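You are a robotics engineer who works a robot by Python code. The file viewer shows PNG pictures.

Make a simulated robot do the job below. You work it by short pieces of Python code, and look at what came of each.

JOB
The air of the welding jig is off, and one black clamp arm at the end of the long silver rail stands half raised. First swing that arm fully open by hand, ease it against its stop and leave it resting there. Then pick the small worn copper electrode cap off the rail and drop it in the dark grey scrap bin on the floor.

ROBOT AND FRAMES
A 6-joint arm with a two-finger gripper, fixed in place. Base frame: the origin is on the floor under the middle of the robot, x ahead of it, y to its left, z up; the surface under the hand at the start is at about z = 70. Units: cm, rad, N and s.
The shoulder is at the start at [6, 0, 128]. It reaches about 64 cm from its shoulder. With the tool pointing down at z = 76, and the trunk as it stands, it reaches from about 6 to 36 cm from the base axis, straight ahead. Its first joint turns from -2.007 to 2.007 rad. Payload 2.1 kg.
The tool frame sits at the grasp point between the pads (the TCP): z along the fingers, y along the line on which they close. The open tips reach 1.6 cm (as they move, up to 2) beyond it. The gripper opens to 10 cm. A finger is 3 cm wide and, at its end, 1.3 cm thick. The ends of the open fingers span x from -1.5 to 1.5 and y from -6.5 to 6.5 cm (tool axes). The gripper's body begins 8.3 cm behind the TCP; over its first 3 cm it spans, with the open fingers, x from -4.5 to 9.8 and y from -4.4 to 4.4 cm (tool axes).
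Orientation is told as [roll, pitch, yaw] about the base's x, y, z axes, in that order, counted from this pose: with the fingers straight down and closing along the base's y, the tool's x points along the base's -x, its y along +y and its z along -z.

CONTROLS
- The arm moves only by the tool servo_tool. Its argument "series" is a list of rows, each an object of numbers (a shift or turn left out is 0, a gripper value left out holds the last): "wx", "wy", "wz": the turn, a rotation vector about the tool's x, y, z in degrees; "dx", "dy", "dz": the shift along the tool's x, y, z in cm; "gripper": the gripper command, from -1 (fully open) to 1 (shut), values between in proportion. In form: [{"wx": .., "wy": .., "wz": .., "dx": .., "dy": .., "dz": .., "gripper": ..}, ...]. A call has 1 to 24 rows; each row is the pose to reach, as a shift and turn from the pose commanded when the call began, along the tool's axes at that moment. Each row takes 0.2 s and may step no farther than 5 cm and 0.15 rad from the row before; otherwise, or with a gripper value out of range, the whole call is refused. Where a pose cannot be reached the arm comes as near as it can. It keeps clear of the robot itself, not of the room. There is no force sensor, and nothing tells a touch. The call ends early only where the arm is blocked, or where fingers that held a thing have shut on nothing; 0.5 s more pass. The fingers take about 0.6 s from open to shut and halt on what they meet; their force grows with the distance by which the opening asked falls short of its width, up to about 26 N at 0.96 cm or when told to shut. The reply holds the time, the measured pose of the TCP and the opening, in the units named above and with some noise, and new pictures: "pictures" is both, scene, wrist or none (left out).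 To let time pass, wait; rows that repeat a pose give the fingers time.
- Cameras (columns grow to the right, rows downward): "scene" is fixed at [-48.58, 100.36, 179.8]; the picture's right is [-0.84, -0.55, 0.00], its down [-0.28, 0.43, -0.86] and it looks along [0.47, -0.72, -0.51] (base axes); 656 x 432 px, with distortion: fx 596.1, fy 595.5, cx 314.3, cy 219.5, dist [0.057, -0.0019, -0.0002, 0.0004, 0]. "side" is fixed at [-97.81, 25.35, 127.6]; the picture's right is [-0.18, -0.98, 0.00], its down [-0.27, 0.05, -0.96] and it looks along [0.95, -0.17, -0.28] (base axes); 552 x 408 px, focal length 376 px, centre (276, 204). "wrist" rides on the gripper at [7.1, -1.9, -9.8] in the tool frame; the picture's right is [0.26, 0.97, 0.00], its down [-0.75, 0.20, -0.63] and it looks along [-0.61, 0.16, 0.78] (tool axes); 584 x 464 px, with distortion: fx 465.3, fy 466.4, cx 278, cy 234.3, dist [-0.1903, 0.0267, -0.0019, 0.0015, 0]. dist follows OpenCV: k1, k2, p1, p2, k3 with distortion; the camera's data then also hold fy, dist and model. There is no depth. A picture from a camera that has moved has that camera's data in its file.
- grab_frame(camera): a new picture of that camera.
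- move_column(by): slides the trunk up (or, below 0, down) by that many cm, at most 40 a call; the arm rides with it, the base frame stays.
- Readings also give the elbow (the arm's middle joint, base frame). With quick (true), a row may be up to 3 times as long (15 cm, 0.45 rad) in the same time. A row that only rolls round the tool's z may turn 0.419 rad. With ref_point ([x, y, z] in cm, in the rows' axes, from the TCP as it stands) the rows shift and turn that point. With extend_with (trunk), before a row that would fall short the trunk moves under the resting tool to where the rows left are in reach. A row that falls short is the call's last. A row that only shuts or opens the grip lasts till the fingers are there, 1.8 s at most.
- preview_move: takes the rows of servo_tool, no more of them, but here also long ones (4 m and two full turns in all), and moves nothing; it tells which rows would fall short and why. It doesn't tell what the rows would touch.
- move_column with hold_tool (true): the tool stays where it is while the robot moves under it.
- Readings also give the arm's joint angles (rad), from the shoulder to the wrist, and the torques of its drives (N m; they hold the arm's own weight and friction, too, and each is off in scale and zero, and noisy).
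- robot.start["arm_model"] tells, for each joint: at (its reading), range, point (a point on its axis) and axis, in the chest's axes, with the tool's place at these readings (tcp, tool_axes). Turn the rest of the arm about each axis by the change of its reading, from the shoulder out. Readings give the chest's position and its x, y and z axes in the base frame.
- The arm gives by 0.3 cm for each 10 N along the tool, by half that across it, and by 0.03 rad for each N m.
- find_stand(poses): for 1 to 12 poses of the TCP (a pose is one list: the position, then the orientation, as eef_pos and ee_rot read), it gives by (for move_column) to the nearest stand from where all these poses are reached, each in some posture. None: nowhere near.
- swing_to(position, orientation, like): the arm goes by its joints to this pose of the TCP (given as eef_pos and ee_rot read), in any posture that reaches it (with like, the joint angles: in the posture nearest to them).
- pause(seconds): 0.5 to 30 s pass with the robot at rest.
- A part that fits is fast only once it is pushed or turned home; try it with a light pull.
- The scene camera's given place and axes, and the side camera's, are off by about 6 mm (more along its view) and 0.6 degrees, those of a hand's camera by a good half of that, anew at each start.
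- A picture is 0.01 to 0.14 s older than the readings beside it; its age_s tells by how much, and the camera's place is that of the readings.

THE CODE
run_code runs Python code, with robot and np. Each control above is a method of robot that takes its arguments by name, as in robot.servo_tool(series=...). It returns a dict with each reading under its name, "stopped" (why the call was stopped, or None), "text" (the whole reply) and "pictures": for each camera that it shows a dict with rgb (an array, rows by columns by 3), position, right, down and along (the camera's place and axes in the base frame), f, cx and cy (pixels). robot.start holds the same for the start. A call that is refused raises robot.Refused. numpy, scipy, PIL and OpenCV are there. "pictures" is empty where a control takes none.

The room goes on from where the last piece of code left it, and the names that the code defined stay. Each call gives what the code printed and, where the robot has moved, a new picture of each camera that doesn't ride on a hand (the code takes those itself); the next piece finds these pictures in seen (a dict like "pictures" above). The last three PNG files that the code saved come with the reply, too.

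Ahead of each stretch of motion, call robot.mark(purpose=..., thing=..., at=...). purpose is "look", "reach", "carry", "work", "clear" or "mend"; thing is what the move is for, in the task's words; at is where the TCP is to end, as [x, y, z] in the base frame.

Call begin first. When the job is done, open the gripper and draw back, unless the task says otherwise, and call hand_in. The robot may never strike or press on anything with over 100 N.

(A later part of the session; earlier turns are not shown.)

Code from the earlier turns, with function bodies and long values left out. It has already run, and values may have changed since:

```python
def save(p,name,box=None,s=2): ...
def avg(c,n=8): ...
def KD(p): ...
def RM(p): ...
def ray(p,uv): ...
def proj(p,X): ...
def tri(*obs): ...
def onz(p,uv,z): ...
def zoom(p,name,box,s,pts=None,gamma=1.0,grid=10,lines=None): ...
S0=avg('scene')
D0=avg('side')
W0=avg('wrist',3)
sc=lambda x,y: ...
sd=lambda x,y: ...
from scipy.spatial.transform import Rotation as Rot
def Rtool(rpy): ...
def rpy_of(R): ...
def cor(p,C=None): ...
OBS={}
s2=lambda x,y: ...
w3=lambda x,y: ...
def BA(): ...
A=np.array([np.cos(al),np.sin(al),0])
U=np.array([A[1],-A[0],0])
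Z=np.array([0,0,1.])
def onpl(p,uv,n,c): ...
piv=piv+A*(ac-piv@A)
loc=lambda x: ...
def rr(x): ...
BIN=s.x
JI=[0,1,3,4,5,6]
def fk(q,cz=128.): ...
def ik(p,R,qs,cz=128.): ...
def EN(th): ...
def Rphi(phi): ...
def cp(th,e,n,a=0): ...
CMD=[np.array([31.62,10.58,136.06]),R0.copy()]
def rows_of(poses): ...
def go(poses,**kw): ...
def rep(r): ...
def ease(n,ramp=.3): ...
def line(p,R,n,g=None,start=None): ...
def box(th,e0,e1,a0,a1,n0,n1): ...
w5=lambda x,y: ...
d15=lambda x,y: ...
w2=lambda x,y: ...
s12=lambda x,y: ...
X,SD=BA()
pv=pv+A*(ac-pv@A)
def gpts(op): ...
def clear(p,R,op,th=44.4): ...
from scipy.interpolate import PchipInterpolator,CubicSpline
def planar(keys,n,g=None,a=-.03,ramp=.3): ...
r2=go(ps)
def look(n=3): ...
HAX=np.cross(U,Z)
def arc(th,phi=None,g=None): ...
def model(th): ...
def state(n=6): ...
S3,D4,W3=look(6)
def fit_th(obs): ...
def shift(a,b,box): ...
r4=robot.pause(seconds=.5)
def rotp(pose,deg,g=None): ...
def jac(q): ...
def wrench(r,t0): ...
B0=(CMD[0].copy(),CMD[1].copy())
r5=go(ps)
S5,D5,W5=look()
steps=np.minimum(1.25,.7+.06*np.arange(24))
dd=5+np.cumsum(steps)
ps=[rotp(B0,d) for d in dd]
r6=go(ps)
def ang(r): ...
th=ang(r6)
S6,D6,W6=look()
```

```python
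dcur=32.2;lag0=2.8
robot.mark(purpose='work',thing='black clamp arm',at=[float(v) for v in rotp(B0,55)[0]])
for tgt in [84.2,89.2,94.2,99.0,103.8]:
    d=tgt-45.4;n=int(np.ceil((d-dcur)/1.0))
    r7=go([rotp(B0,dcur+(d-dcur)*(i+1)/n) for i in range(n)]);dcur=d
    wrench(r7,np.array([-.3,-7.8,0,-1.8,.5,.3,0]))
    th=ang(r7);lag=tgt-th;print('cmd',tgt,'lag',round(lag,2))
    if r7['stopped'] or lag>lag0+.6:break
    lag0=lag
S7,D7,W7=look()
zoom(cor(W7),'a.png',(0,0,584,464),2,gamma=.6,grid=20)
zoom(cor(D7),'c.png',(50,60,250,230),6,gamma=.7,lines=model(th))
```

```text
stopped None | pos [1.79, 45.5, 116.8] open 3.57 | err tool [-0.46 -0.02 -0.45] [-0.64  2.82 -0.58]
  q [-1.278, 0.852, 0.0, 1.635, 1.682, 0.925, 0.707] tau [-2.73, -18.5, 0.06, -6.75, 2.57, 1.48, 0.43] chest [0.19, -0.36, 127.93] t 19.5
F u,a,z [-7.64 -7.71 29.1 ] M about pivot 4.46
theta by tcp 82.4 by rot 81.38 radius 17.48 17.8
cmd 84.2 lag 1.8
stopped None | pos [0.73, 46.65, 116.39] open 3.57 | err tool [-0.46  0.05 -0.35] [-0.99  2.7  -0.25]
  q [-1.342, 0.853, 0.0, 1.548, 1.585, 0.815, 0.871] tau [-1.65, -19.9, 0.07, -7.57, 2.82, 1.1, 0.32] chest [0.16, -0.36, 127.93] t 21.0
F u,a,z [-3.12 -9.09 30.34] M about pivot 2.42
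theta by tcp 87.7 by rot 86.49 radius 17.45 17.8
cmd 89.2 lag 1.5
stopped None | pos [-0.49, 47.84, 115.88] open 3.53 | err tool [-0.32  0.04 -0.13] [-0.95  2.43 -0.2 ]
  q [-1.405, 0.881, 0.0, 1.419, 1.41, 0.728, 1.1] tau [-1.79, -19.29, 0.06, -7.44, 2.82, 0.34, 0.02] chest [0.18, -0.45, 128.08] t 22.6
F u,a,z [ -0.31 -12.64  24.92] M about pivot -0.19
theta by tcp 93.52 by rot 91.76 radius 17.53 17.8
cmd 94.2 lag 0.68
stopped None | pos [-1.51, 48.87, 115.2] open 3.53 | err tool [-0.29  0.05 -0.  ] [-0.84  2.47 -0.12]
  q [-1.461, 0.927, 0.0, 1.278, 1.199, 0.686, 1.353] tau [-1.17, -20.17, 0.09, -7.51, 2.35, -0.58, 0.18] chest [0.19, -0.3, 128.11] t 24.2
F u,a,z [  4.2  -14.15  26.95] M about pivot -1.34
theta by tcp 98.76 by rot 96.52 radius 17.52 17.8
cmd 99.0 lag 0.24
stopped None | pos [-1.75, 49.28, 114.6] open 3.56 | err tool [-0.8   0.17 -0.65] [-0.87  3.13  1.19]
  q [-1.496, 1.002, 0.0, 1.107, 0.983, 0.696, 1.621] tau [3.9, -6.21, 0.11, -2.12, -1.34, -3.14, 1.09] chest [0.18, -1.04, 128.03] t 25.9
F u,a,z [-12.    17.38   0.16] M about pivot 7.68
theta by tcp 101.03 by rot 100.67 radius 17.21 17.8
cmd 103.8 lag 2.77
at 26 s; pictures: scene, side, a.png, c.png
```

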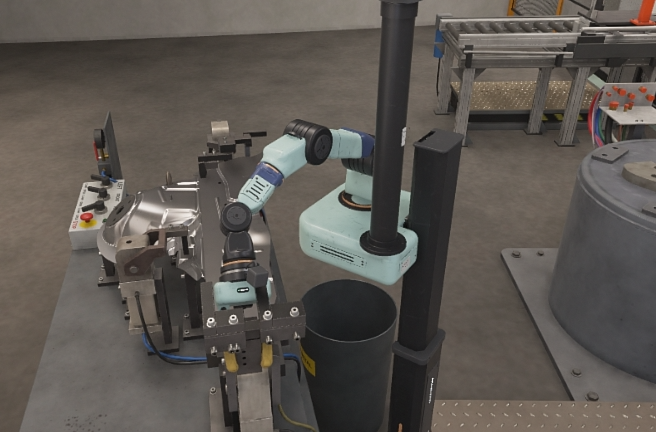

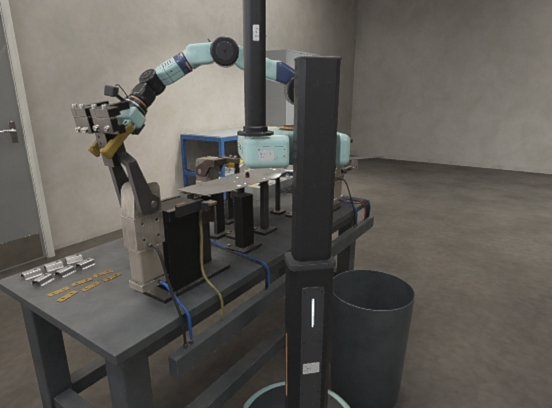

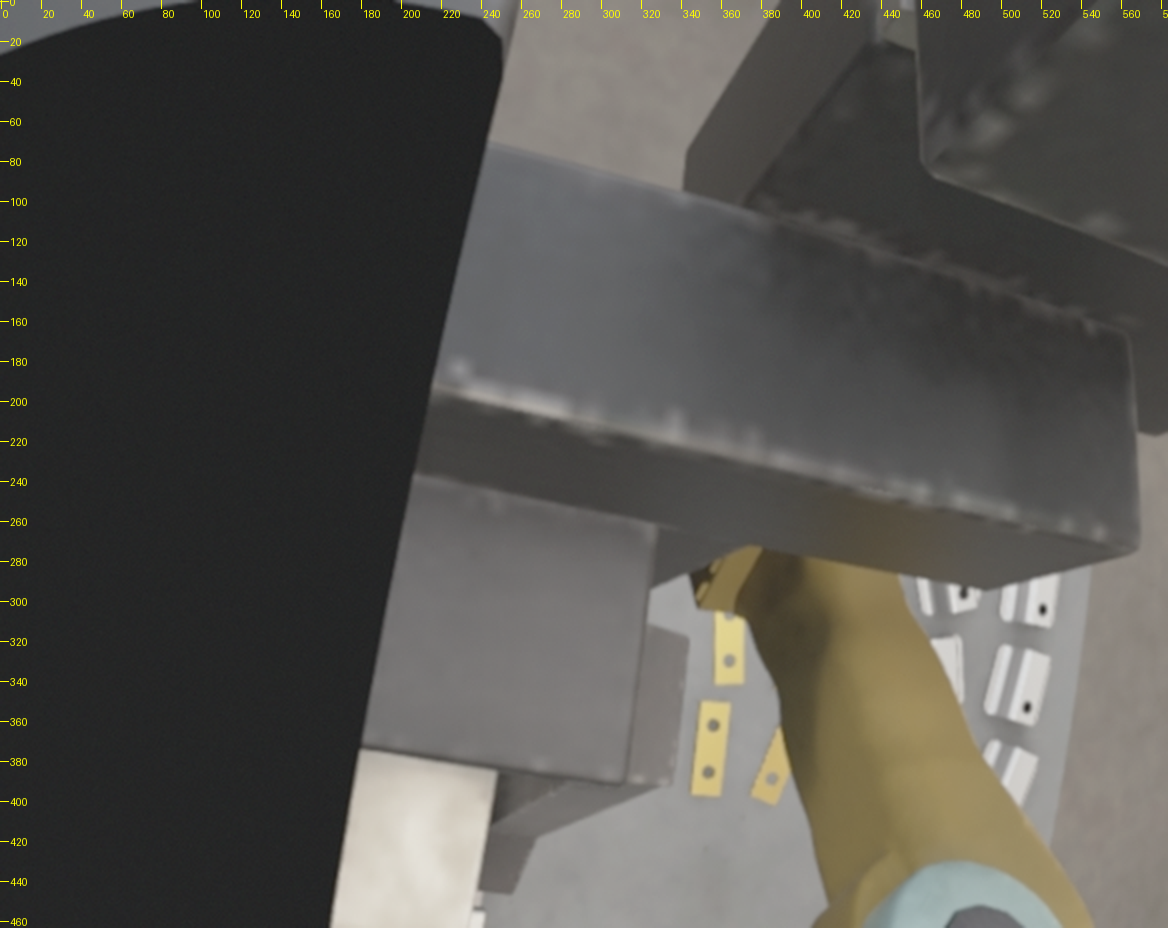

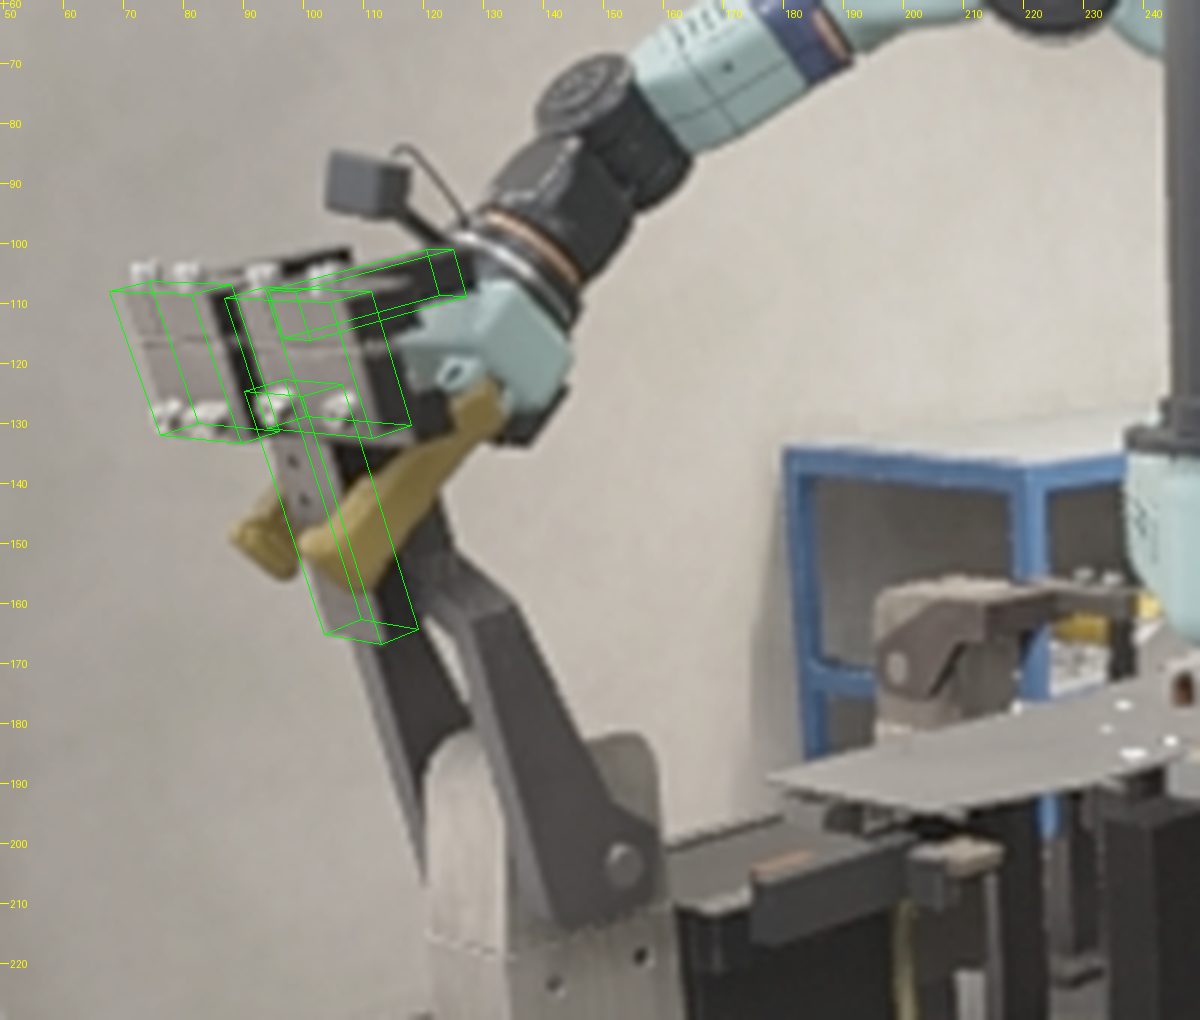

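```python
r8=robot.pause(seconds=.5);rep(r8);wrench(r8,np.array([-.3,-8.8,0,-2.8,.5,0,0]));ang(r8)
S8,D8,W8=look()
print(shift(D7,D8,(65,100,112,135)))
d6=lambda x,y:(50+x/6-.5,60+y/6-.5)
print(fit_th([(D7,'h1',d6(292,461)),(D7,'h2',d6(304,501)),(D7,'b4',d6(340,410)),(D7,'b1',d6(170,415)),(D7,'t1',d6(146,272)),(D7,'t4',d6(322,276))]))
zoom(cor(S8),'b.png',(180,260,330,432),6,gamma=.7,lines=model(99.7))
zoom(cor(D8),'c.png',(50,60,250,230),6,gamma=.6,lines=model(99.7))
```

```text
stopped None | pos [-1.76, 49.26, 114.58] open 3.56 | err tool [-0.82  0.15 -0.64] [-0.58  2.91  0.27]
  q [-1.506, 1.0, 0.0, 1.101, 0.965, 0.7, 1.628] tau [-4.01, -23.5, 0.08, -10.02, 3.16, -2.11, 0.18] chest [0.66, -1.08, 128.07] t 26.4
F u,a,z [  3.72 -24.42  27.71] M about pivot -3.19
theta by tcp 101.04 by rot 100.89 radius 17.19 17.8
(array([-0.,  0.], dtype=float32), 0.9997959239129901)
(np.float64(99.82906088896098), array([-0.2 , -0.73, -0.35, -1.05,  0.66, -0.77, -0.67, -0.57, -1.4 , -0.66, -0.54, -0.53]))
at 26 s; pictures: scene, side, b.png, c.png
```

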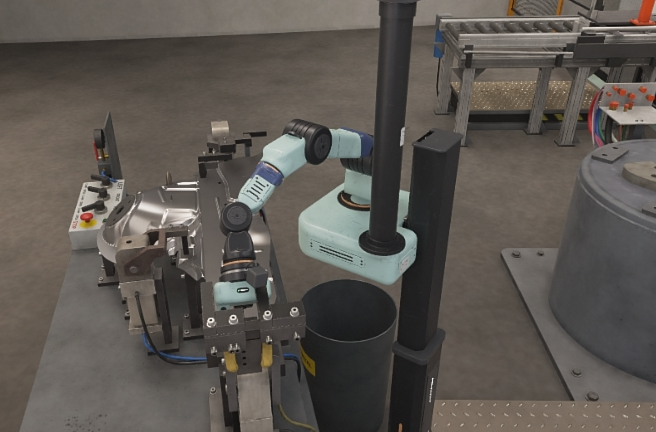

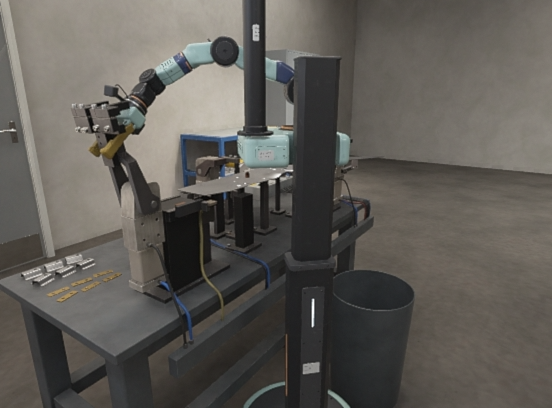

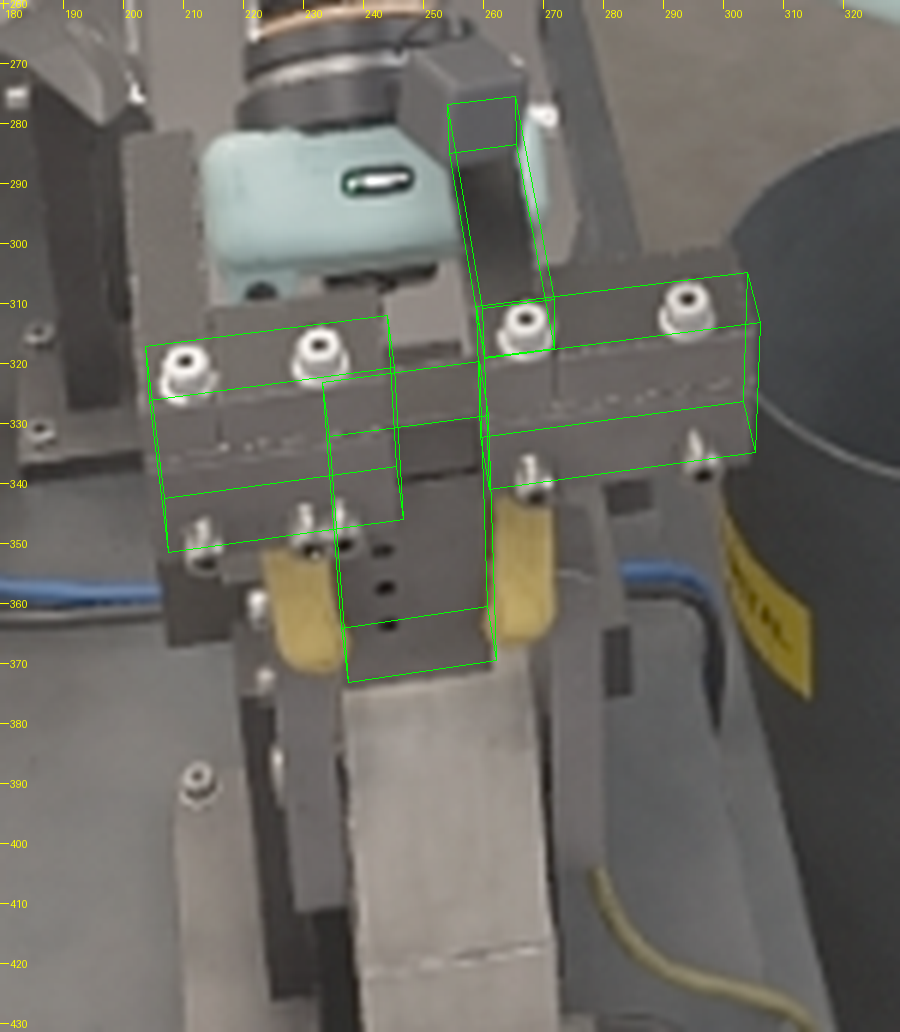

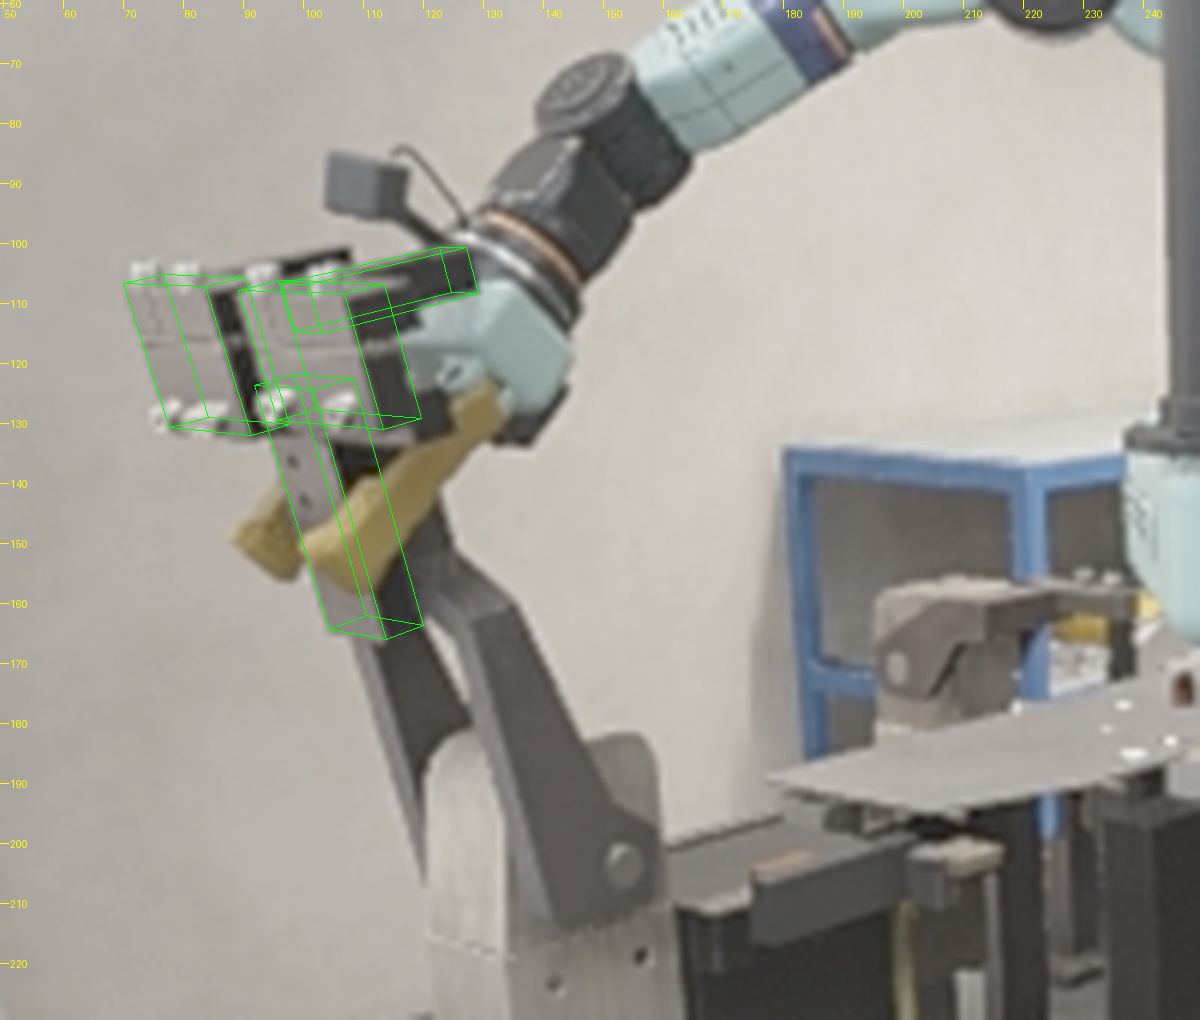

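```python
p8,R8=np.array(r8['eef_pos']),Rtool(r8['ee_rot'])
phi8=np.degrees(np.arctan2(-R8[2,2],-R8[:,2]@U));print(phi8,(p8-piv)@A)
pr=p8-A*((p8-piv)@A-.03)
robot.mark(purpose='clear',thing='black clamp arm',at=[float(v) for v in pr])
ps=line(pr,Rphi(phi8-.3),4)
ps.append((ps[-1][0],ps[-1][1],-.4))
r9=go(ps)
S9,D9,W9=look()
print(shift(D8,D9,(65,100,112,135)))
u0,z0=(pr-piv)@U,pr[2];w,x=EN(43);print(u0,z0)
k=lambda b,xx,phi:(u0+(b*w+xx*x)@U,z0+(b*w+xx*x)[2],phi)
cap=X['captop'];cu,ca=(cap-piv)@U,(cap-piv)@A
keys=np.array([(u0,z0,phi8-.3,.03),k(3,-.6,43)+(0,),k(8,-1.0,43.5)+(0,),k(13,-2.2,46)+(0,),(12,123.5,57,-.2),(30,118,77,-1),(cu,107.5,90,ca)])
s=np.r_[0,np.cumsum(np.linalg.norm(np.diff(keys[:,:2],axis=0),axis=1))];f=PchipInterpolator(s,keys)
v=np.array([.5,1,1.4,1.7,2,2,2.2,2.5,3,3.5,4,4.2,4.2,4.2,4.2,4.2,4.2,4,3.5,3,2.3,1.6,1,.5]);ss=np.cumsum(v)/v.sum()*s[-1]
ps=[]
for i,t in enumerate(ss):
    u,z,phi,a=f(min(t,s[-1]));ps.append((np.array([piv[0],piv[1],0])+U*u+Z*z+A*a,Rphi(phi),-.4 if i<13 else 0.0))
for p,R,g in ps[:12]:print(p,clear(p,R,7,99.9))
print(robot.preview_move(series=rows_of(ps))['text'])
```

```text
44.21825901468723 0.10853166578439608
stopped None | pos [-1.92, 49.22, 114.6] open 6.94 | err tool [ 0.07 -0.06  0.05] [-0.43  0.33 -0.24]
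  q [-1.485, 0.963, 0.0, 1.175, 1.031, 0.698, 1.541] tau [0.08, -11.97, 0.07, -3.1, 0.8, -0.11, 0.08] chest [0.0, -0.06, 127.93] t 28.2
(array([0., 0.], dtype=float32), 0.9996828267861467)
-9.139379670609847 114.58
[ -1.53  48.92 114.81] [(0.35, 'body', 'pL'), (0.35, 'body', 'pR'), (0.75, 'cam', 'pR'), (0.75, 'fing', 'tongue')]
[ -0.98  48.35 115.28] [(0.59, 'body', 'pL'), (0.59, 'body', 'pR'), (0.79, 'fing', 'fork'), (0.85, 'fing', 'tongue')]
[ -0.21  47.58 115.97] [(0.52, 'fing', 'fork'), (0.96, 'fing', 'tongue'), (1.01, 'body', 'pL'), (1.01, 'body', 'pR')]
[  0.68  46.69 116.9 ] [(1.14, 'fing', 'tongue'), (1.19, 'fing', 'fork'), (1.39, 'fing', 'bar'), (1.47, 'fing', 'cross')]
[  1.69  45.7  118.09] [(1.34, 'fing', 'tongue'), (1.6, 'fing', 'cross'), (1.87, 'fing', 'bar'), (2.06, 'fing', 'head')]
[  2.72  44.68 119.22] [(1.55, 'fing', 'tongue'), (2.26, 'fing', 'pL'), (2.26, 'fing', 'pR'), (2.81, 'fing', 'cross')]
[  3.93  43.48 120.37] [(2.58, 'fing', 'pL'), (2.58, 'fing', 'pR'), (2.76, 'fing', 'tongue'), (4.68, 'fing', 'cross')]
[  5.37  42.06 121.52] [(3.21, 'fing', 'pL'), (3.21, 'fing', 'pR'), (4.84, 'fing', 'tongue'), (6.86, 'fing', 'cross')]
[  7.19  40.24 122.29] [(4.98, 'fing', 'pL'), (4.98, 'fing', 'pR'), (7.41, 'fing', 'tongue'), (9.53, 'fing', 'cross')]
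[  9.42  37.96 122.98] [(7.97, 'fing', 'pL'), (7.97, 'fing', 'pR'), (10.59, 'fing', 'tongue'), (12.67, 'fing', 'fork')]
[ 11.99  35.28 123.45] [(11.67, 'fing', 'pL'), (11.67, 'fing', 'pR'), (14.27, 'fing', 'tongue'), (15.73, 'fing', 'fork')]
[ 14.61  32.53 123.37] [(15.53, 'fing', 'pL'), (15.53, 'fing', 'pR'), (17.99, 'fing', 'tongue'), (18.08, 'cam', 'pR')]
every row is in reach
at 28 s; pictures: scene, side
```

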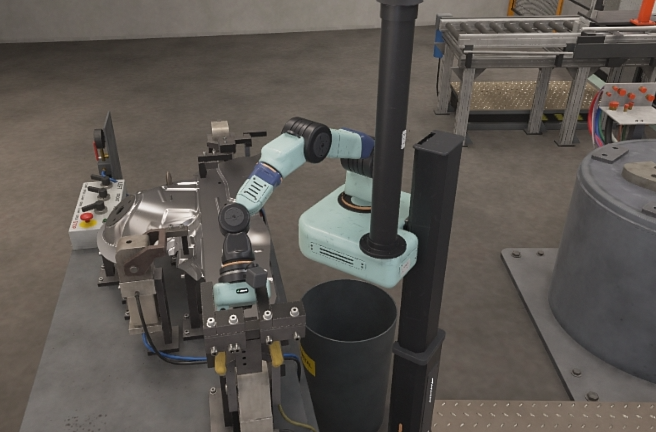

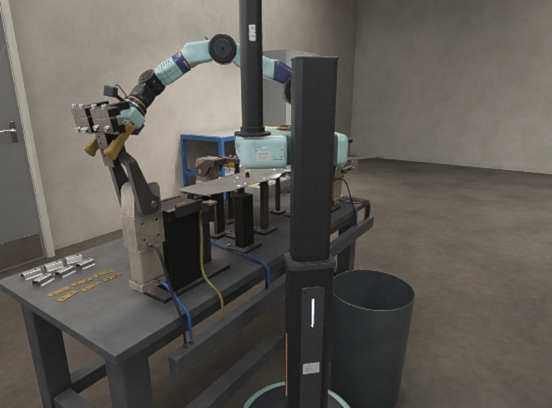

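```python
robot.mark(purpose='reach',thing='copper electrode cap',at=[float(v) for v in ps[-1][0]])
r10=go(ps)
S10,D10,W10=look(6)
print(shift(D8,D10,(65,100,105,133)))
zoom(cor(W10),'a.png',(0,0,584,464),2,gamma=1,grid=20,pts=[cap,cap-[0,0,2]])
zoom(cor(D10),'b.png',(215,130,285,195),14,gamma=.8,grid=5)
zoom(cor(S10),'c.png',(200,200,275,275),13,gamma=.8,grid=5)
```

```text
stopped None | pos [34.83, 10.91, 107.59] open 4.97 | err tool [ 0.15 -0.04 -0.09] [ 0.17 -0.11 -0.12]
  q [-0.361, 0.667, 0.0, 1.796, -0.003, 0.679, 1.141] tau [-0.55, -9.14, 0.09, -1.83, -0.06, -0.06, 0.07] chest [0.03, 0.02, 128.07] t 33.5
(array([-0.  ,  0.01], dtype=float32), 0.9995199984115062)
at 33 s; pictures: scene, side, a.png, b.png, c.png
```

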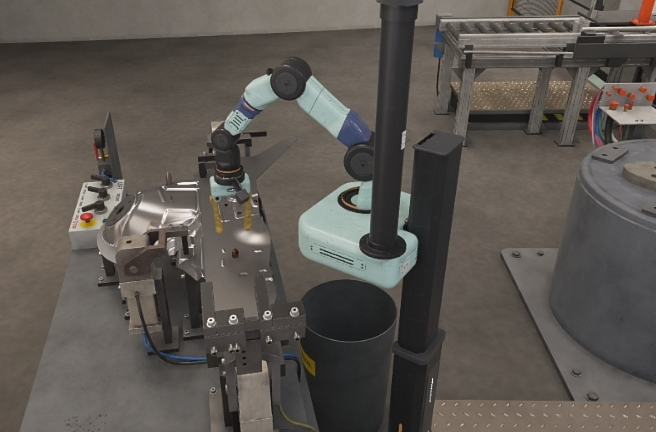

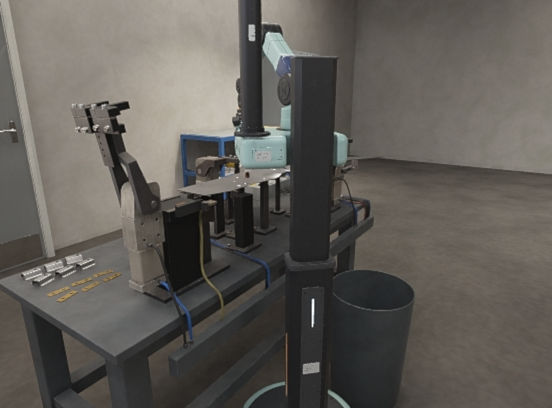

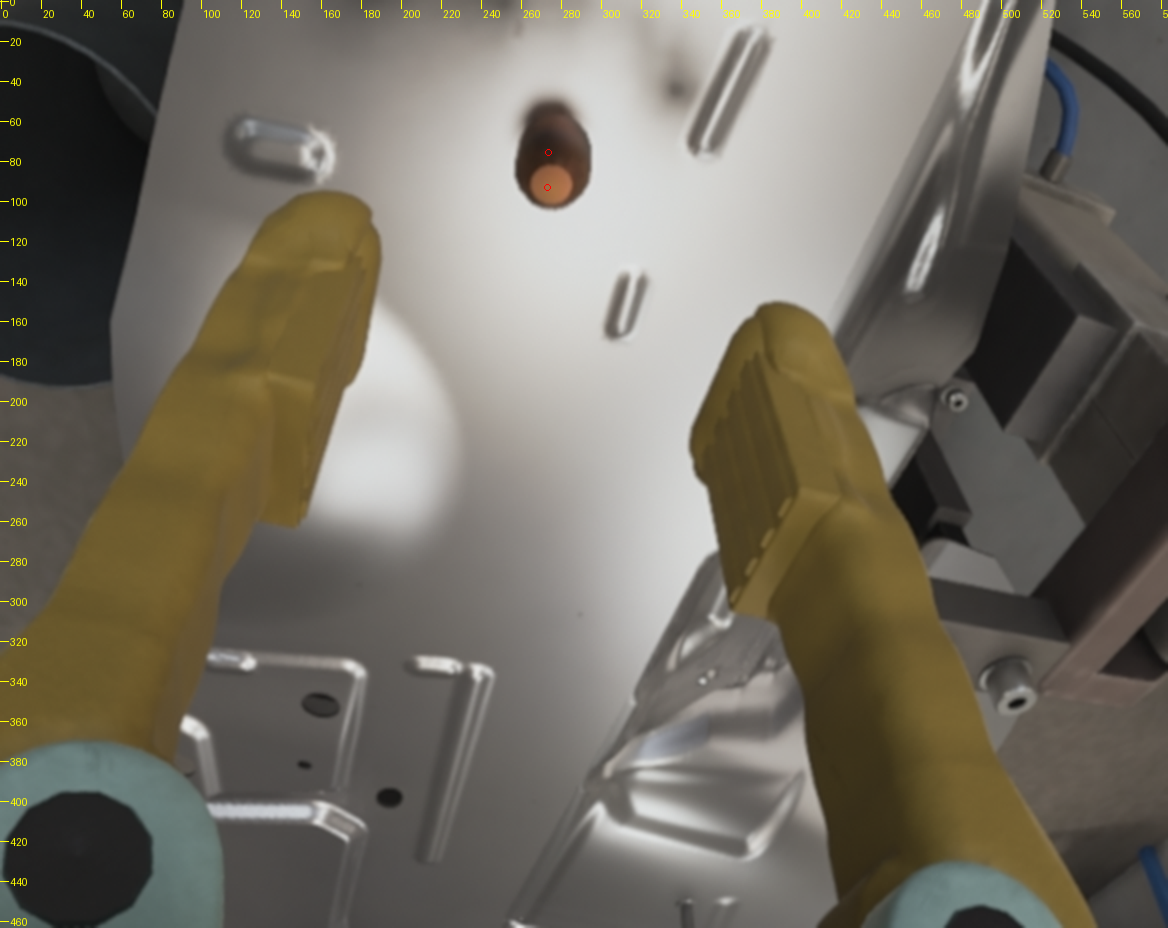

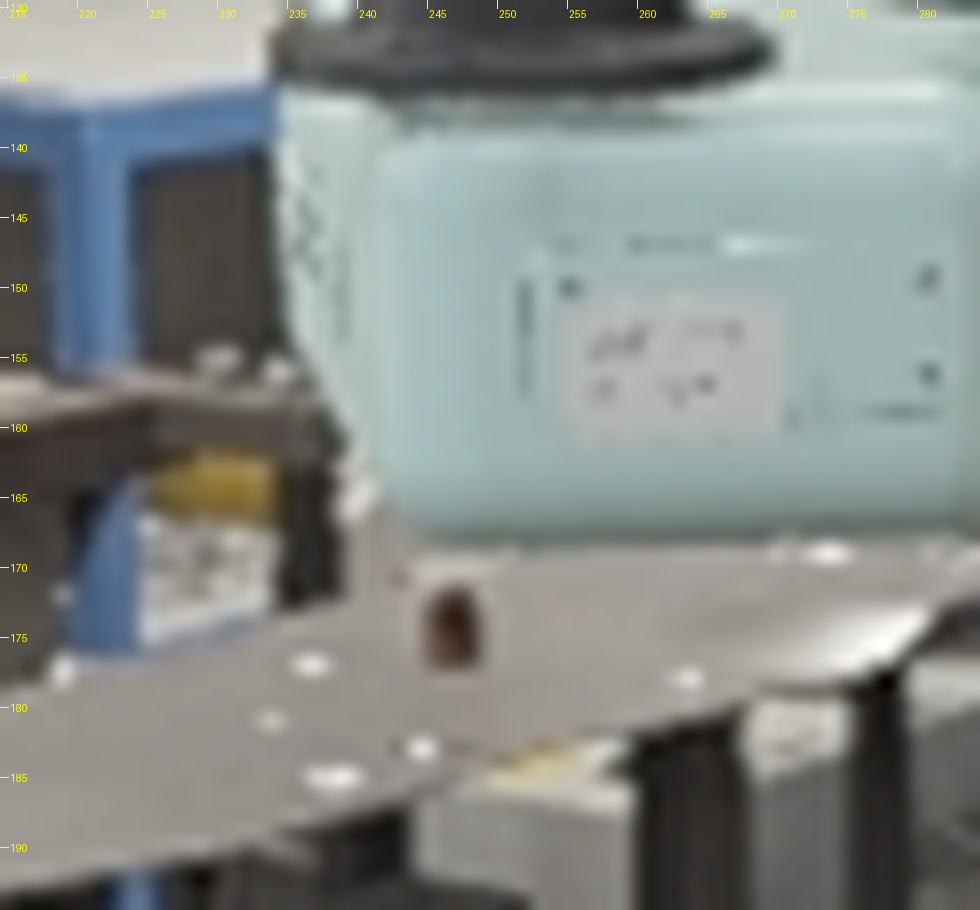

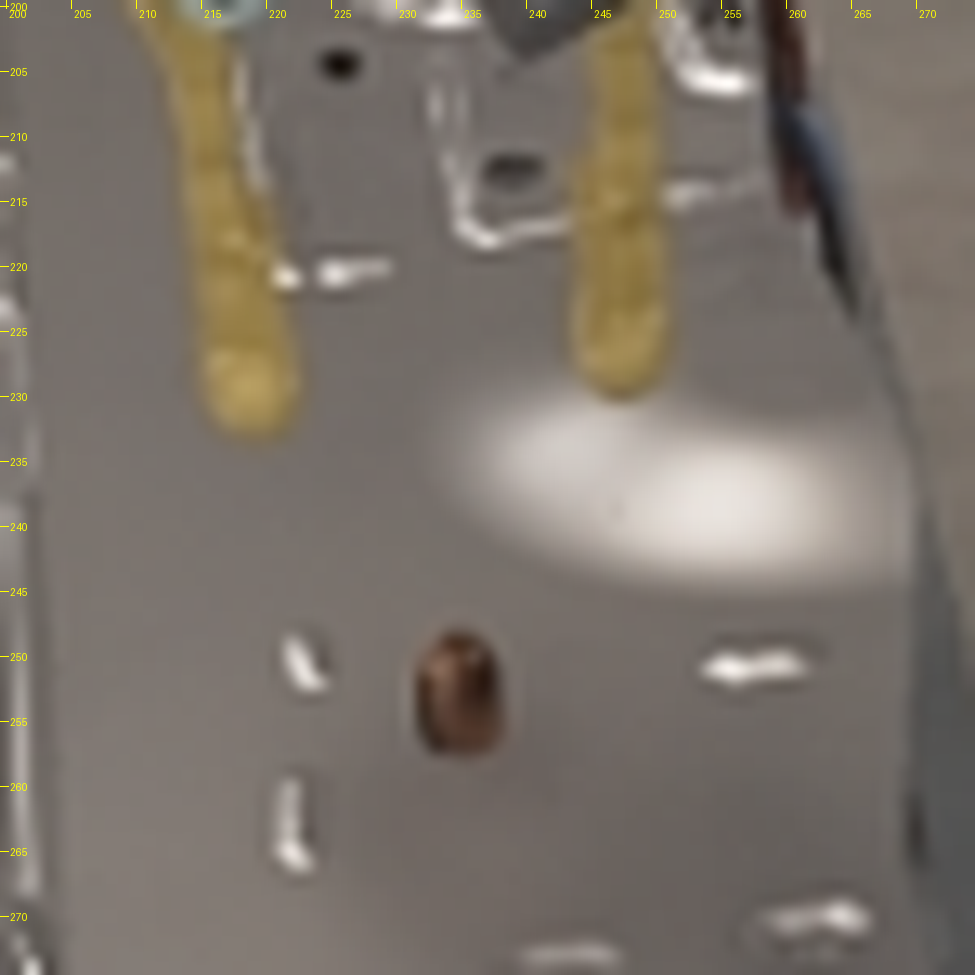

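```python
s13=lambda x,y:(200+x/13-.5,200+y/13-.5)
OBS['captop']=[(S10,s13(458,645),.5),(D0,(247,171.4),.4),(W0,(270.4,12),.6),(W10,w2(551.5,185),.8)]
OBS['rh2'].append((W10,w2(321,705),.8));OBS['sb1'].append((W10,w2(1016,703),1.5))
OBS['rh3']=[(S10,s13(340,65),.5),(W10,w2(389,797),.8)]
X,SD=BA()
for k_ in['captop','rh2','rh3','railL']:print(k_,X[k_],SD[k_])
cap=X['captop']
print('base',onpl(cor(D10),(246.8,177.0),np.array([1,0,0]),cap[0]),onpl(cor(S10),s13(461,757),U,cap@U-.8))
print('in tool frame',Rtool(r10['ee_rot']).T@(cap-r10['eef_pos']))
Sc,Dc=cor(S0),cor(D0)
print('table edge',[onz(Dc,uv,70) for uv in[(115,358),(250,280),(340,225),(366,200)]],[onz(Sc,uv,70) for uv in[(318,430),(290,320),(270,240)]])
print('chest',[onz(Sc,uv,116.5) for uv in[(299.5,220),(304,213),(350,182),(385,265)]])
print('wing',tri((Sc,(296.3,138)),(Dc,(383,156))),onz(Sc,(256,178),98.3),onz(Sc,(257,195),98.3))
```

```text
sb1 scene [-0.09 -3.33]
sb1 wrist [13.86  0.97]
sb1 wrist [-8.51 -1.11]
bolt 1 scene [0.1  0.12]
bolt -1 scene [ 0.11 -0.03]
bolt 1 side [-0.02 -0.36]
tip 1 scene [-0.26  0.03]
tip -1 scene [-0.4  -0.32]
tip 1 side [0.01 0.21]
tip -1 side [0.02 0.19]
bolt 1 scene [0.19 0.14]
bolt -1 scene [ 0.15 -0.02]
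tip -1 side [-0.01  0.5 ]
shc [-0.   -0.    0.01] 4.412112298414248
elc [ 0.02  0.01 -0.14] 3.2720910517224255
{'scene': array([-0.24, -0.1 , -0.35, -0.03,  0.45,  0.2 ]), 'side': array([ 0.07,  0.16,  0.35,  0.64, -0.15, -0.43]), 'wrist': array([ 0.13,  0.21,  0.41,  0.31, -0.29, -0.06])} [ 1.29  3.19 -7.49  5.79  0.86]
captop [35.02 11.   99.97] [0.14 0.13 0.2 ]
rh2 [47.84 -5.61 97.97] [0.2  0.22 0.26]
rh3 [53.62 -6.95 98.17] [1.47 1.36 1.15]
railL [21.45 35.18 98.15] [0.17 0.16 0.16]
base [35.02 11.17 97.93] [34.5  11.61 97.94]
in tool frame [-0.06  0.22  7.62]
table edge [array([-20.52,  48.07,  70.  ]), array([10.03, 13.76, 70.  ]), array([ 53.19, -31.92,  70.  ]), array([ 88.73, -59.79,  70.  ])] [array([ 2.24, 23.63, 70.  ]), array([29.64, -3.5 , 70.  ]), array([ 59.77, -33.56,  70.  ])]
chest [array([ 13.62,  13.58, 116.5 ]), array([ 14.5 ,  10.66, 116.5 ]), array([ 13.79,  -7.21, 116.5 ]), array([ -8.9 ,  18.16, 116.5 ])]
wing (array([ 63.84, -55.56,  98.64]), [0.2115828956054015, 0.2115828956053947]) [ 56.81 -24.53  98.3 ] [ 49.74 -16.13  98.3 ]
at 33 s; pictures: none, as the robot has not moved
```

```python
OBS['sb1']=OBS['sb1'][:2]
import io,contextlib
with contextlib.redirect_stdout(io.StringIO()): X,SD=BA()
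cap=X['captop'];zb=onpl(cor(D10),(246.8,177.0),np.array([1,0,0]),cap[0])[2];print(cap,zb,X['rh2'],X['railL'])
assert np.linalg.norm(cap-[35,10.95,100])<.3 and abs(zb-98)<.2
gp=np.array([cap[0]+.03,cap[1],100.15])
robot.mark(purpose='reach',thing='copper electrode cap',at=[float(v) for v in gp])
ps=line(gp,Rphi(90),7,g=.25)
r11=go(ps)
S11,D11,W11=look()
zoom(cor(W11),'a.png',(0,0,584,464),2,gamma=1,grid=20,pts=[cap,np.array(r11['eef_pos'])])
zoom(cor(D11),'b.png',(230,160,265,190),24,gamma=.8,grid=5)
zoom(cor(S11),'c.png',(210,225,260,275),16,gamma=.8,grid=5)
```

```text
[34.99 10.9  99.88] 97.85805831477757 [47.85 -5.83 98.03] [21.45 35.1  97.99]
stopped None | pos [34.83, 11.14, 100.26] open 3.76 | err tool [ 0.31  0.04 -0.11] [ 0.17 -0.11 -0.12]
  q [-0.365, 0.918, 0.0, 1.758, -0.005, 0.466, 1.148] tau [-0.26, -8.7, 0.11, -1.39, 0.03, -0.07, 0.05] chest [0.02, 0.02, 128.07] t 35.2
at 35 s; pictures: scene, side, a.png, b.png, c.png
```

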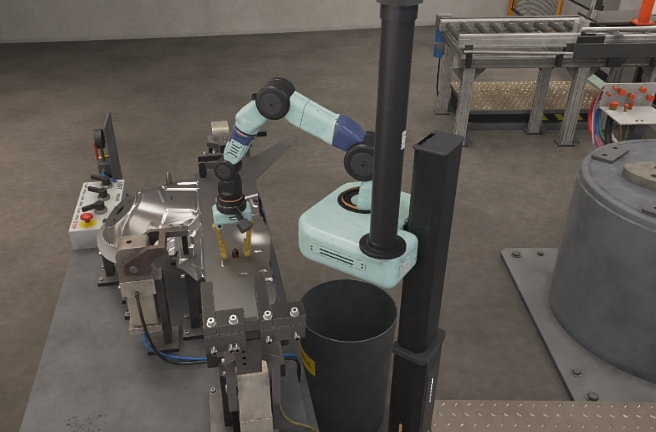

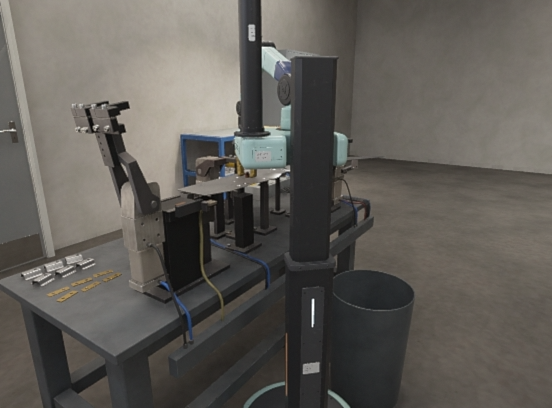

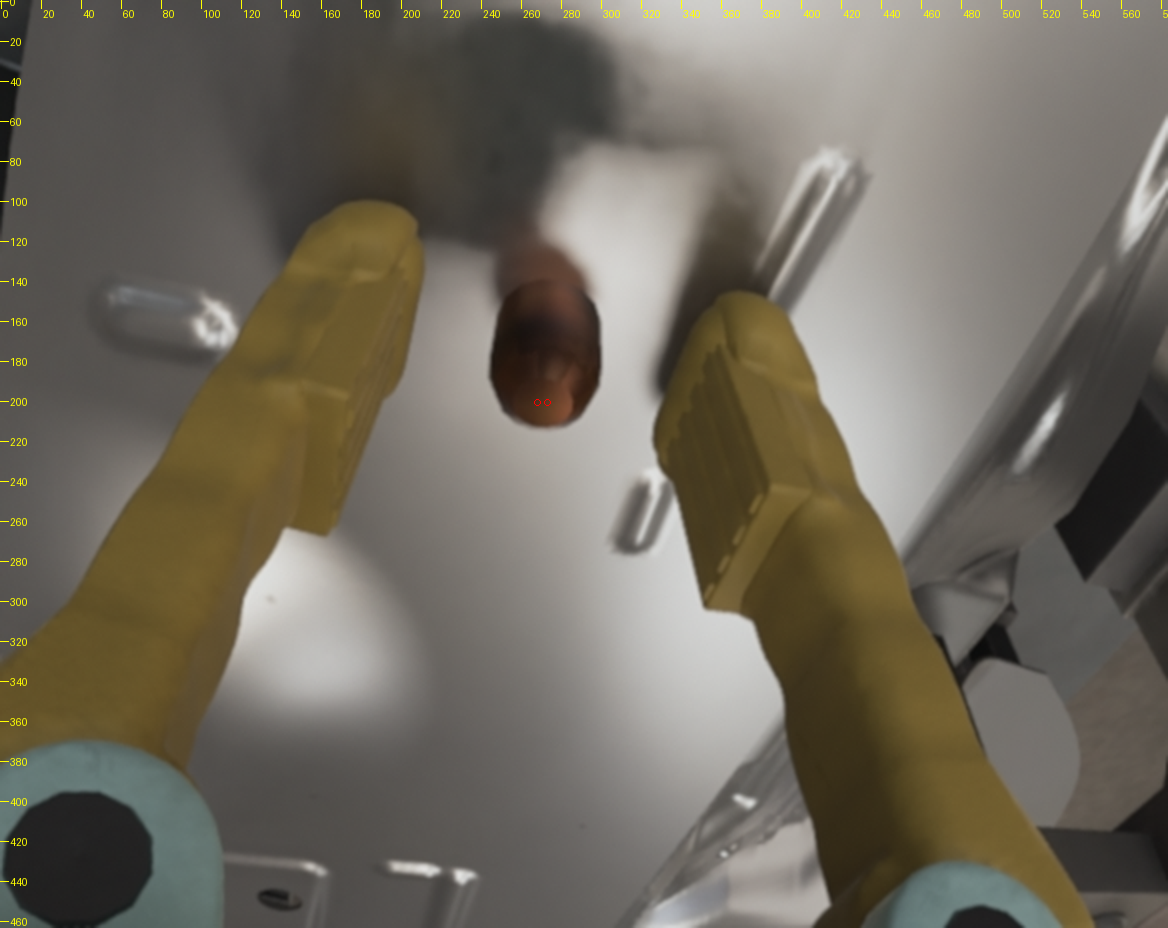

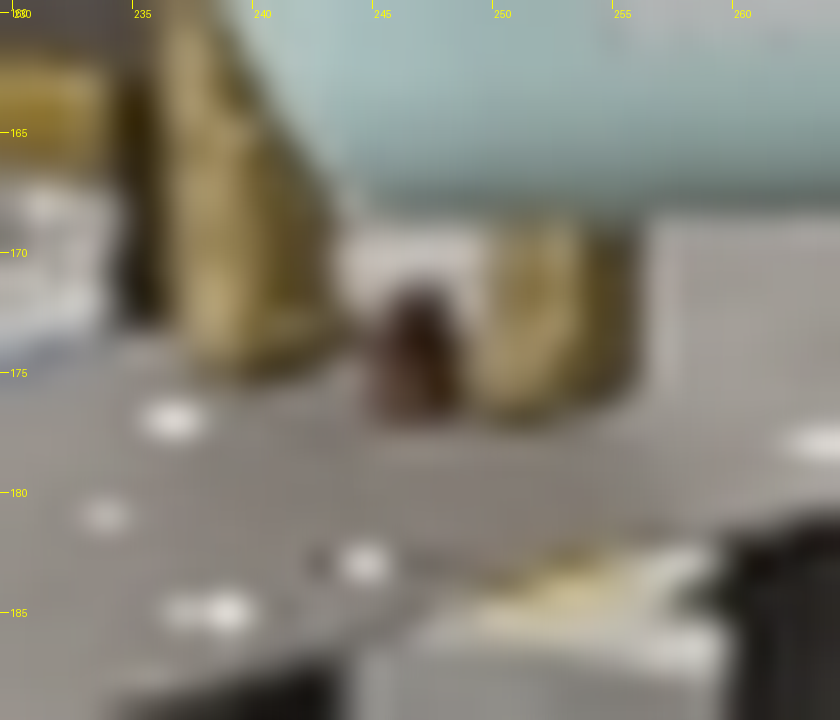

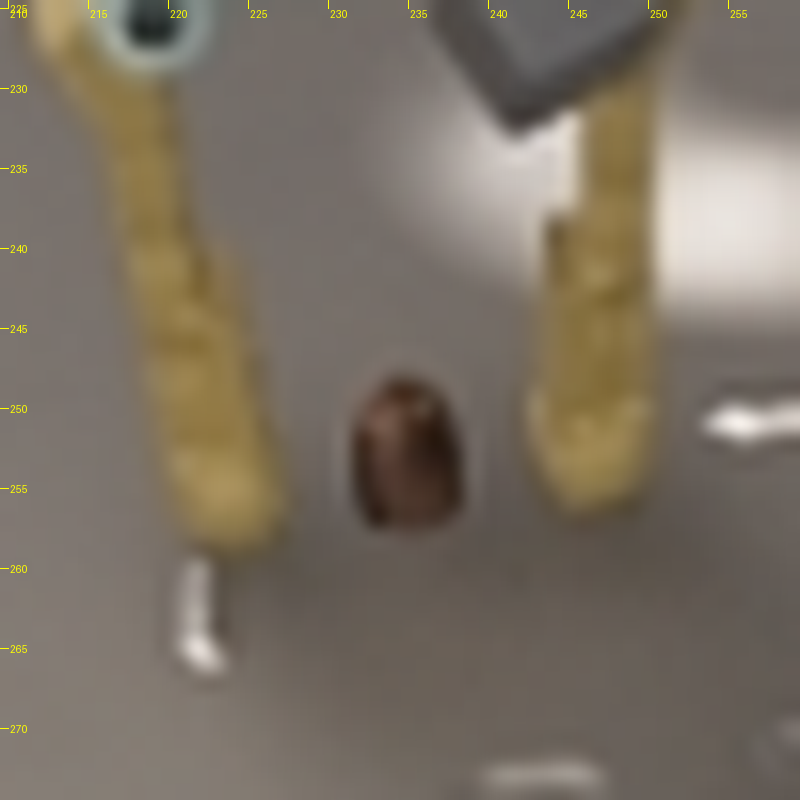

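```python
r12=robot.servo_tool(series=[{'gripper':1}]);rep(r12)
S12,D12,W12=look()
zoom(cor(W12),'a.png',(120,40,440,340),3,gamma=.9,grid=20)
keys=np.array([list(gp)+[90],[gp[0]-.1,gp[1]-.4,104.5,90],[33.5,4,108.5,92],[30.5,-10,108,98],[29,-25,101,106],[29.7,-36.3,87,112]])
s=np.r_[0,np.cumsum(np.linalg.norm(np.diff(keys[:,:3],axis=0),axis=1))];f=PchipInterpolator(s/s[-1],keys)
ps=[(f(min(t,1))[:3],Rphi(f(min(t,1))[3]),1) for t in ease(23,.3)]
q=np.array(r12['joint angles'])
for p,R,g in ps[::2]:
    q,e=ik(p,R,q);print(p,q,round(e,2),fk(q)[2][3],fk(q)[2][5])
print(robot.preview_move(series=rows_of(ps))['text'])
```

```text
stopped None | pos [34.83, 11.16, 100.24] open 1.6 | err tool [ 0.32  0.05 -0.09] [ 0.17 -0.11 -0.12]
  q [-0.367, 0.92, 0.0, 1.756, -0.005, 0.466, 1.148] tau [-0.09, -9.14, 0.1, -1.58, 0.02, 0.01, 0.02] chest [0.02, 0.02, 128.07] t 36.1
[ 35.02  10.89 100.47] [-0.36  0.91  0.    1.75 -0.    0.48  1.14] 0.0 [ 23.88   6.7  139.01] [ 35.02  10.9  122.47]
[ 34.99  10.75 102.87] [-0.36  0.82  0.    1.78 -0.    0.54  1.14] 0.0 [ 22.92   6.26 140.67] [ 34.99  10.75 124.87]
[ 34.64   9.22 106.28] [-0.32  0.68  0.    1.85 -0.01  0.61  1.1 ] 0.0 [ 21.27   4.96 143.11] [ 34.55   9.31 128.28]
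[ 33.23   2.78 108.49] [-0.13  0.51  0.    2.05 -0.06  0.56  0.96] 0.0 [ 19.09   1.67 145.66] [ 32.56   3.44 130.47]
[ 31.48  -4.7  108.29] [ 0.13  0.44  0.    2.21 -0.14  0.42  0.78] 0.0 [ 17.87  -1.61 146.51] [ 29.97  -3.2  130.19]
[ 30.22 -12.08 107.7 ] [ 0.42  0.46  0.    2.23 -0.19  0.31  0.54] 0.0 [ 17.28  -5.02 146.27] [ 27.77  -9.65 129.43]
[ 29.34 -19.26 104.77] [ 0.67  0.63  0.    2.14 -0.16  0.15  0.27] 0.0 [ 17.94  -9.53 143.91] [ 25.87 -15.82 126.22]
[ 29.   -25.55 100.59] [ 0.85  0.87  0.    1.93  0.34  0.06 -0.41] 0.0 [ 18.32 -14.06 139.72] [ 24.62 -21.21 121.7 ]
[ 29.09 -30.66  95.64] [ 0.96  1.15  0.    1.62  0.91  0.07 -1.08] 0.0 [ 18.18 -17.35 134.13] [ 23.99 -25.62 116.44]
[ 29.33 -33.99  91.08] [ 1.01  1.41  0.    1.27  0.69  0.13 -0.9 ] 0.0 [ 17.67 -18.72 128.44] [ 23.78 -28.5  111.64]
[ 29.59 -35.76  88.05] [ 1.04  1.62  0.    0.97  0.46  0.21 -0.69] 0.0 [ 17.06 -18.67 124.  ] [ 23.81 -30.03 108.49]
[ 29.7 -36.3  87. ] [ 1.04  1.7   0.    0.82  0.39  0.26 -0.62] 0.0 [ 16.74 -18.37 122.15] [ 23.84 -30.5  107.4 ]
every row is in reach
at 36 s; pictures: scene, side, a.png
```

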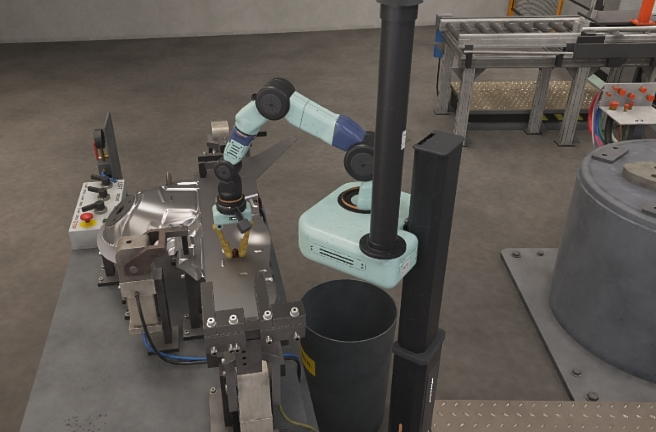

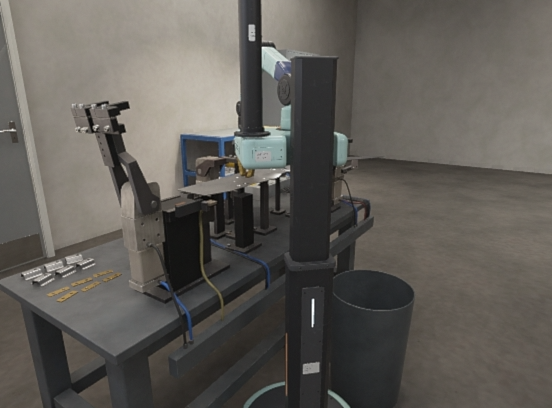

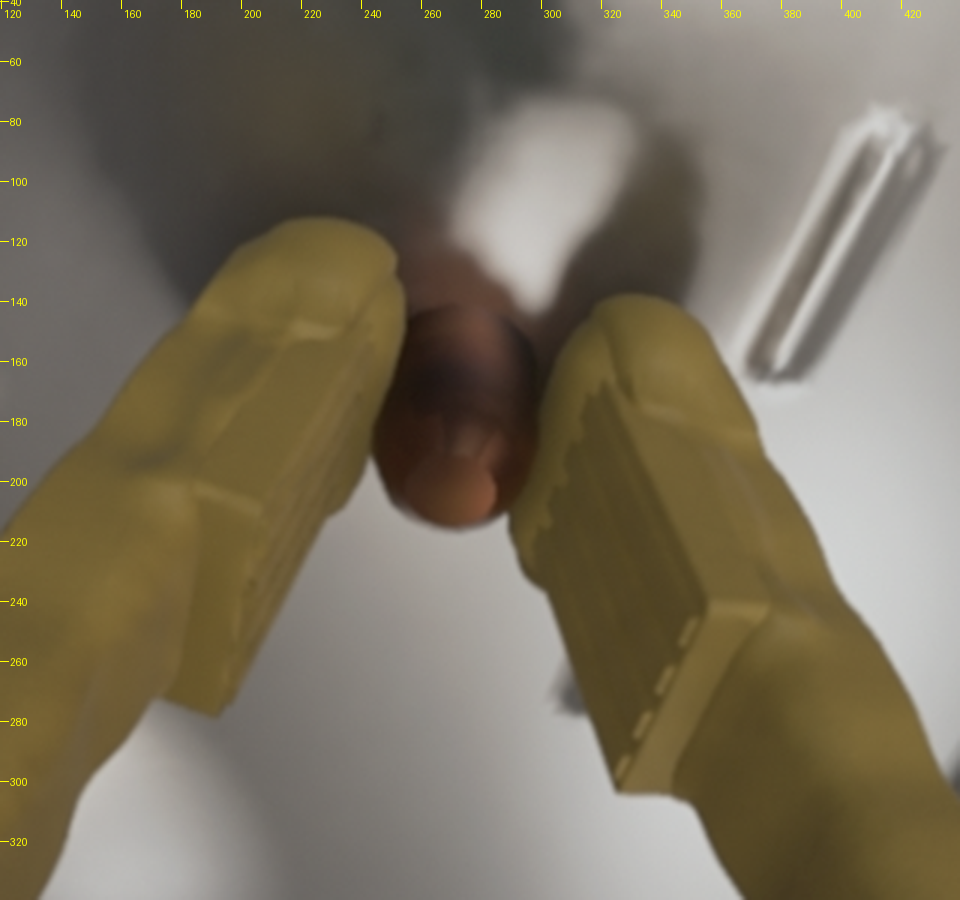

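```python
keys=np.array([list(gp)+[90],[gp[0]-.1,gp[1]-.4,104.5,90],[33.5,4,108.5,90],[30.5,-10,108,90.5],[29,-25,101.5,95],[29.3,-35.6,89,106]])
s=np.r_[0,np.cumsum(np.linalg.norm(np.diff(keys[:,:3],axis=0),axis=1))];f=PchipInterpolator(s/s[-1],keys)
ps=[(f(min(t,1))[:3],Rphi(f(min(t,1))[3]),1) for t in ease(22,.3)]
q=np.array(r12['joint angles']);qs=[]
for p,R,g in ps:
    q,e=ik(p,R,q);qs.append(q)
qs=np.array(qs);print(qs.min(0),qs.max(0))
t=robot.preview_move(series=rows_of(ps))['text'];print(t)
assert 'every row is in reach' in t and qs[:,5].min()>.15
robot.mark(purpose='carry',thing='copper electrode cap',at=[float(v) for v in ps[-1][0]])
r13=go(ps)
S13,D13,W13=look()
circ=lambda r,z,c=BIN:[[c[0]+r*np.cos(a),c[1]+r*np.sin(a),z] for a in np.linspace(0,2*np.pi,40)]
cp_=np.array(r13['eef_pos'])+Rtool(r13['ee_rot'])[:,2]*1.2
zoom(cor(W13),'a.png',(0,0,584,464),2,gamma=.7,grid=20,lines=[circ(16.5,50.2),[cp_,[cp_[0],cp_[1],50]]])
zoom(cor(D13),'b.png',(270,80,450,408),3,gamma=.7,grid=20,lines=[circ(16.5,50.2),[cp_,[cp_[0],cp_[1],50]]])
zoom(cor(S13),'c.png',(270,120,450,400),3,gamma=.7,grid=20,lines=[circ(16.5,50.2),[cp_,[cp_[0],cp_[1],50]]])
```

```text
[-0.36  0.48  0.    0.85 -0.01  0.39 -0.39] [1.03 1.62 0.   2.11 0.17 0.62 1.14]
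every row is in reach
stopped None | pos [29.24, -35.55, 89.15] open 1.6 | err tool [ 0.03 -0.01 -0.17] [-0.08 -0.04 -0.06]
  q [1.028, 1.602, 0.0, 0.876, 0.18, 0.398, -0.407] tau [-0.51, -10.79, 0.14, -2.24, 0.02, -0.25, 0.02] chest [0.0, -0.02, 128.07] t 41.0
at 41 s; pictures: scene, side, a.png, b.png, c.png
```

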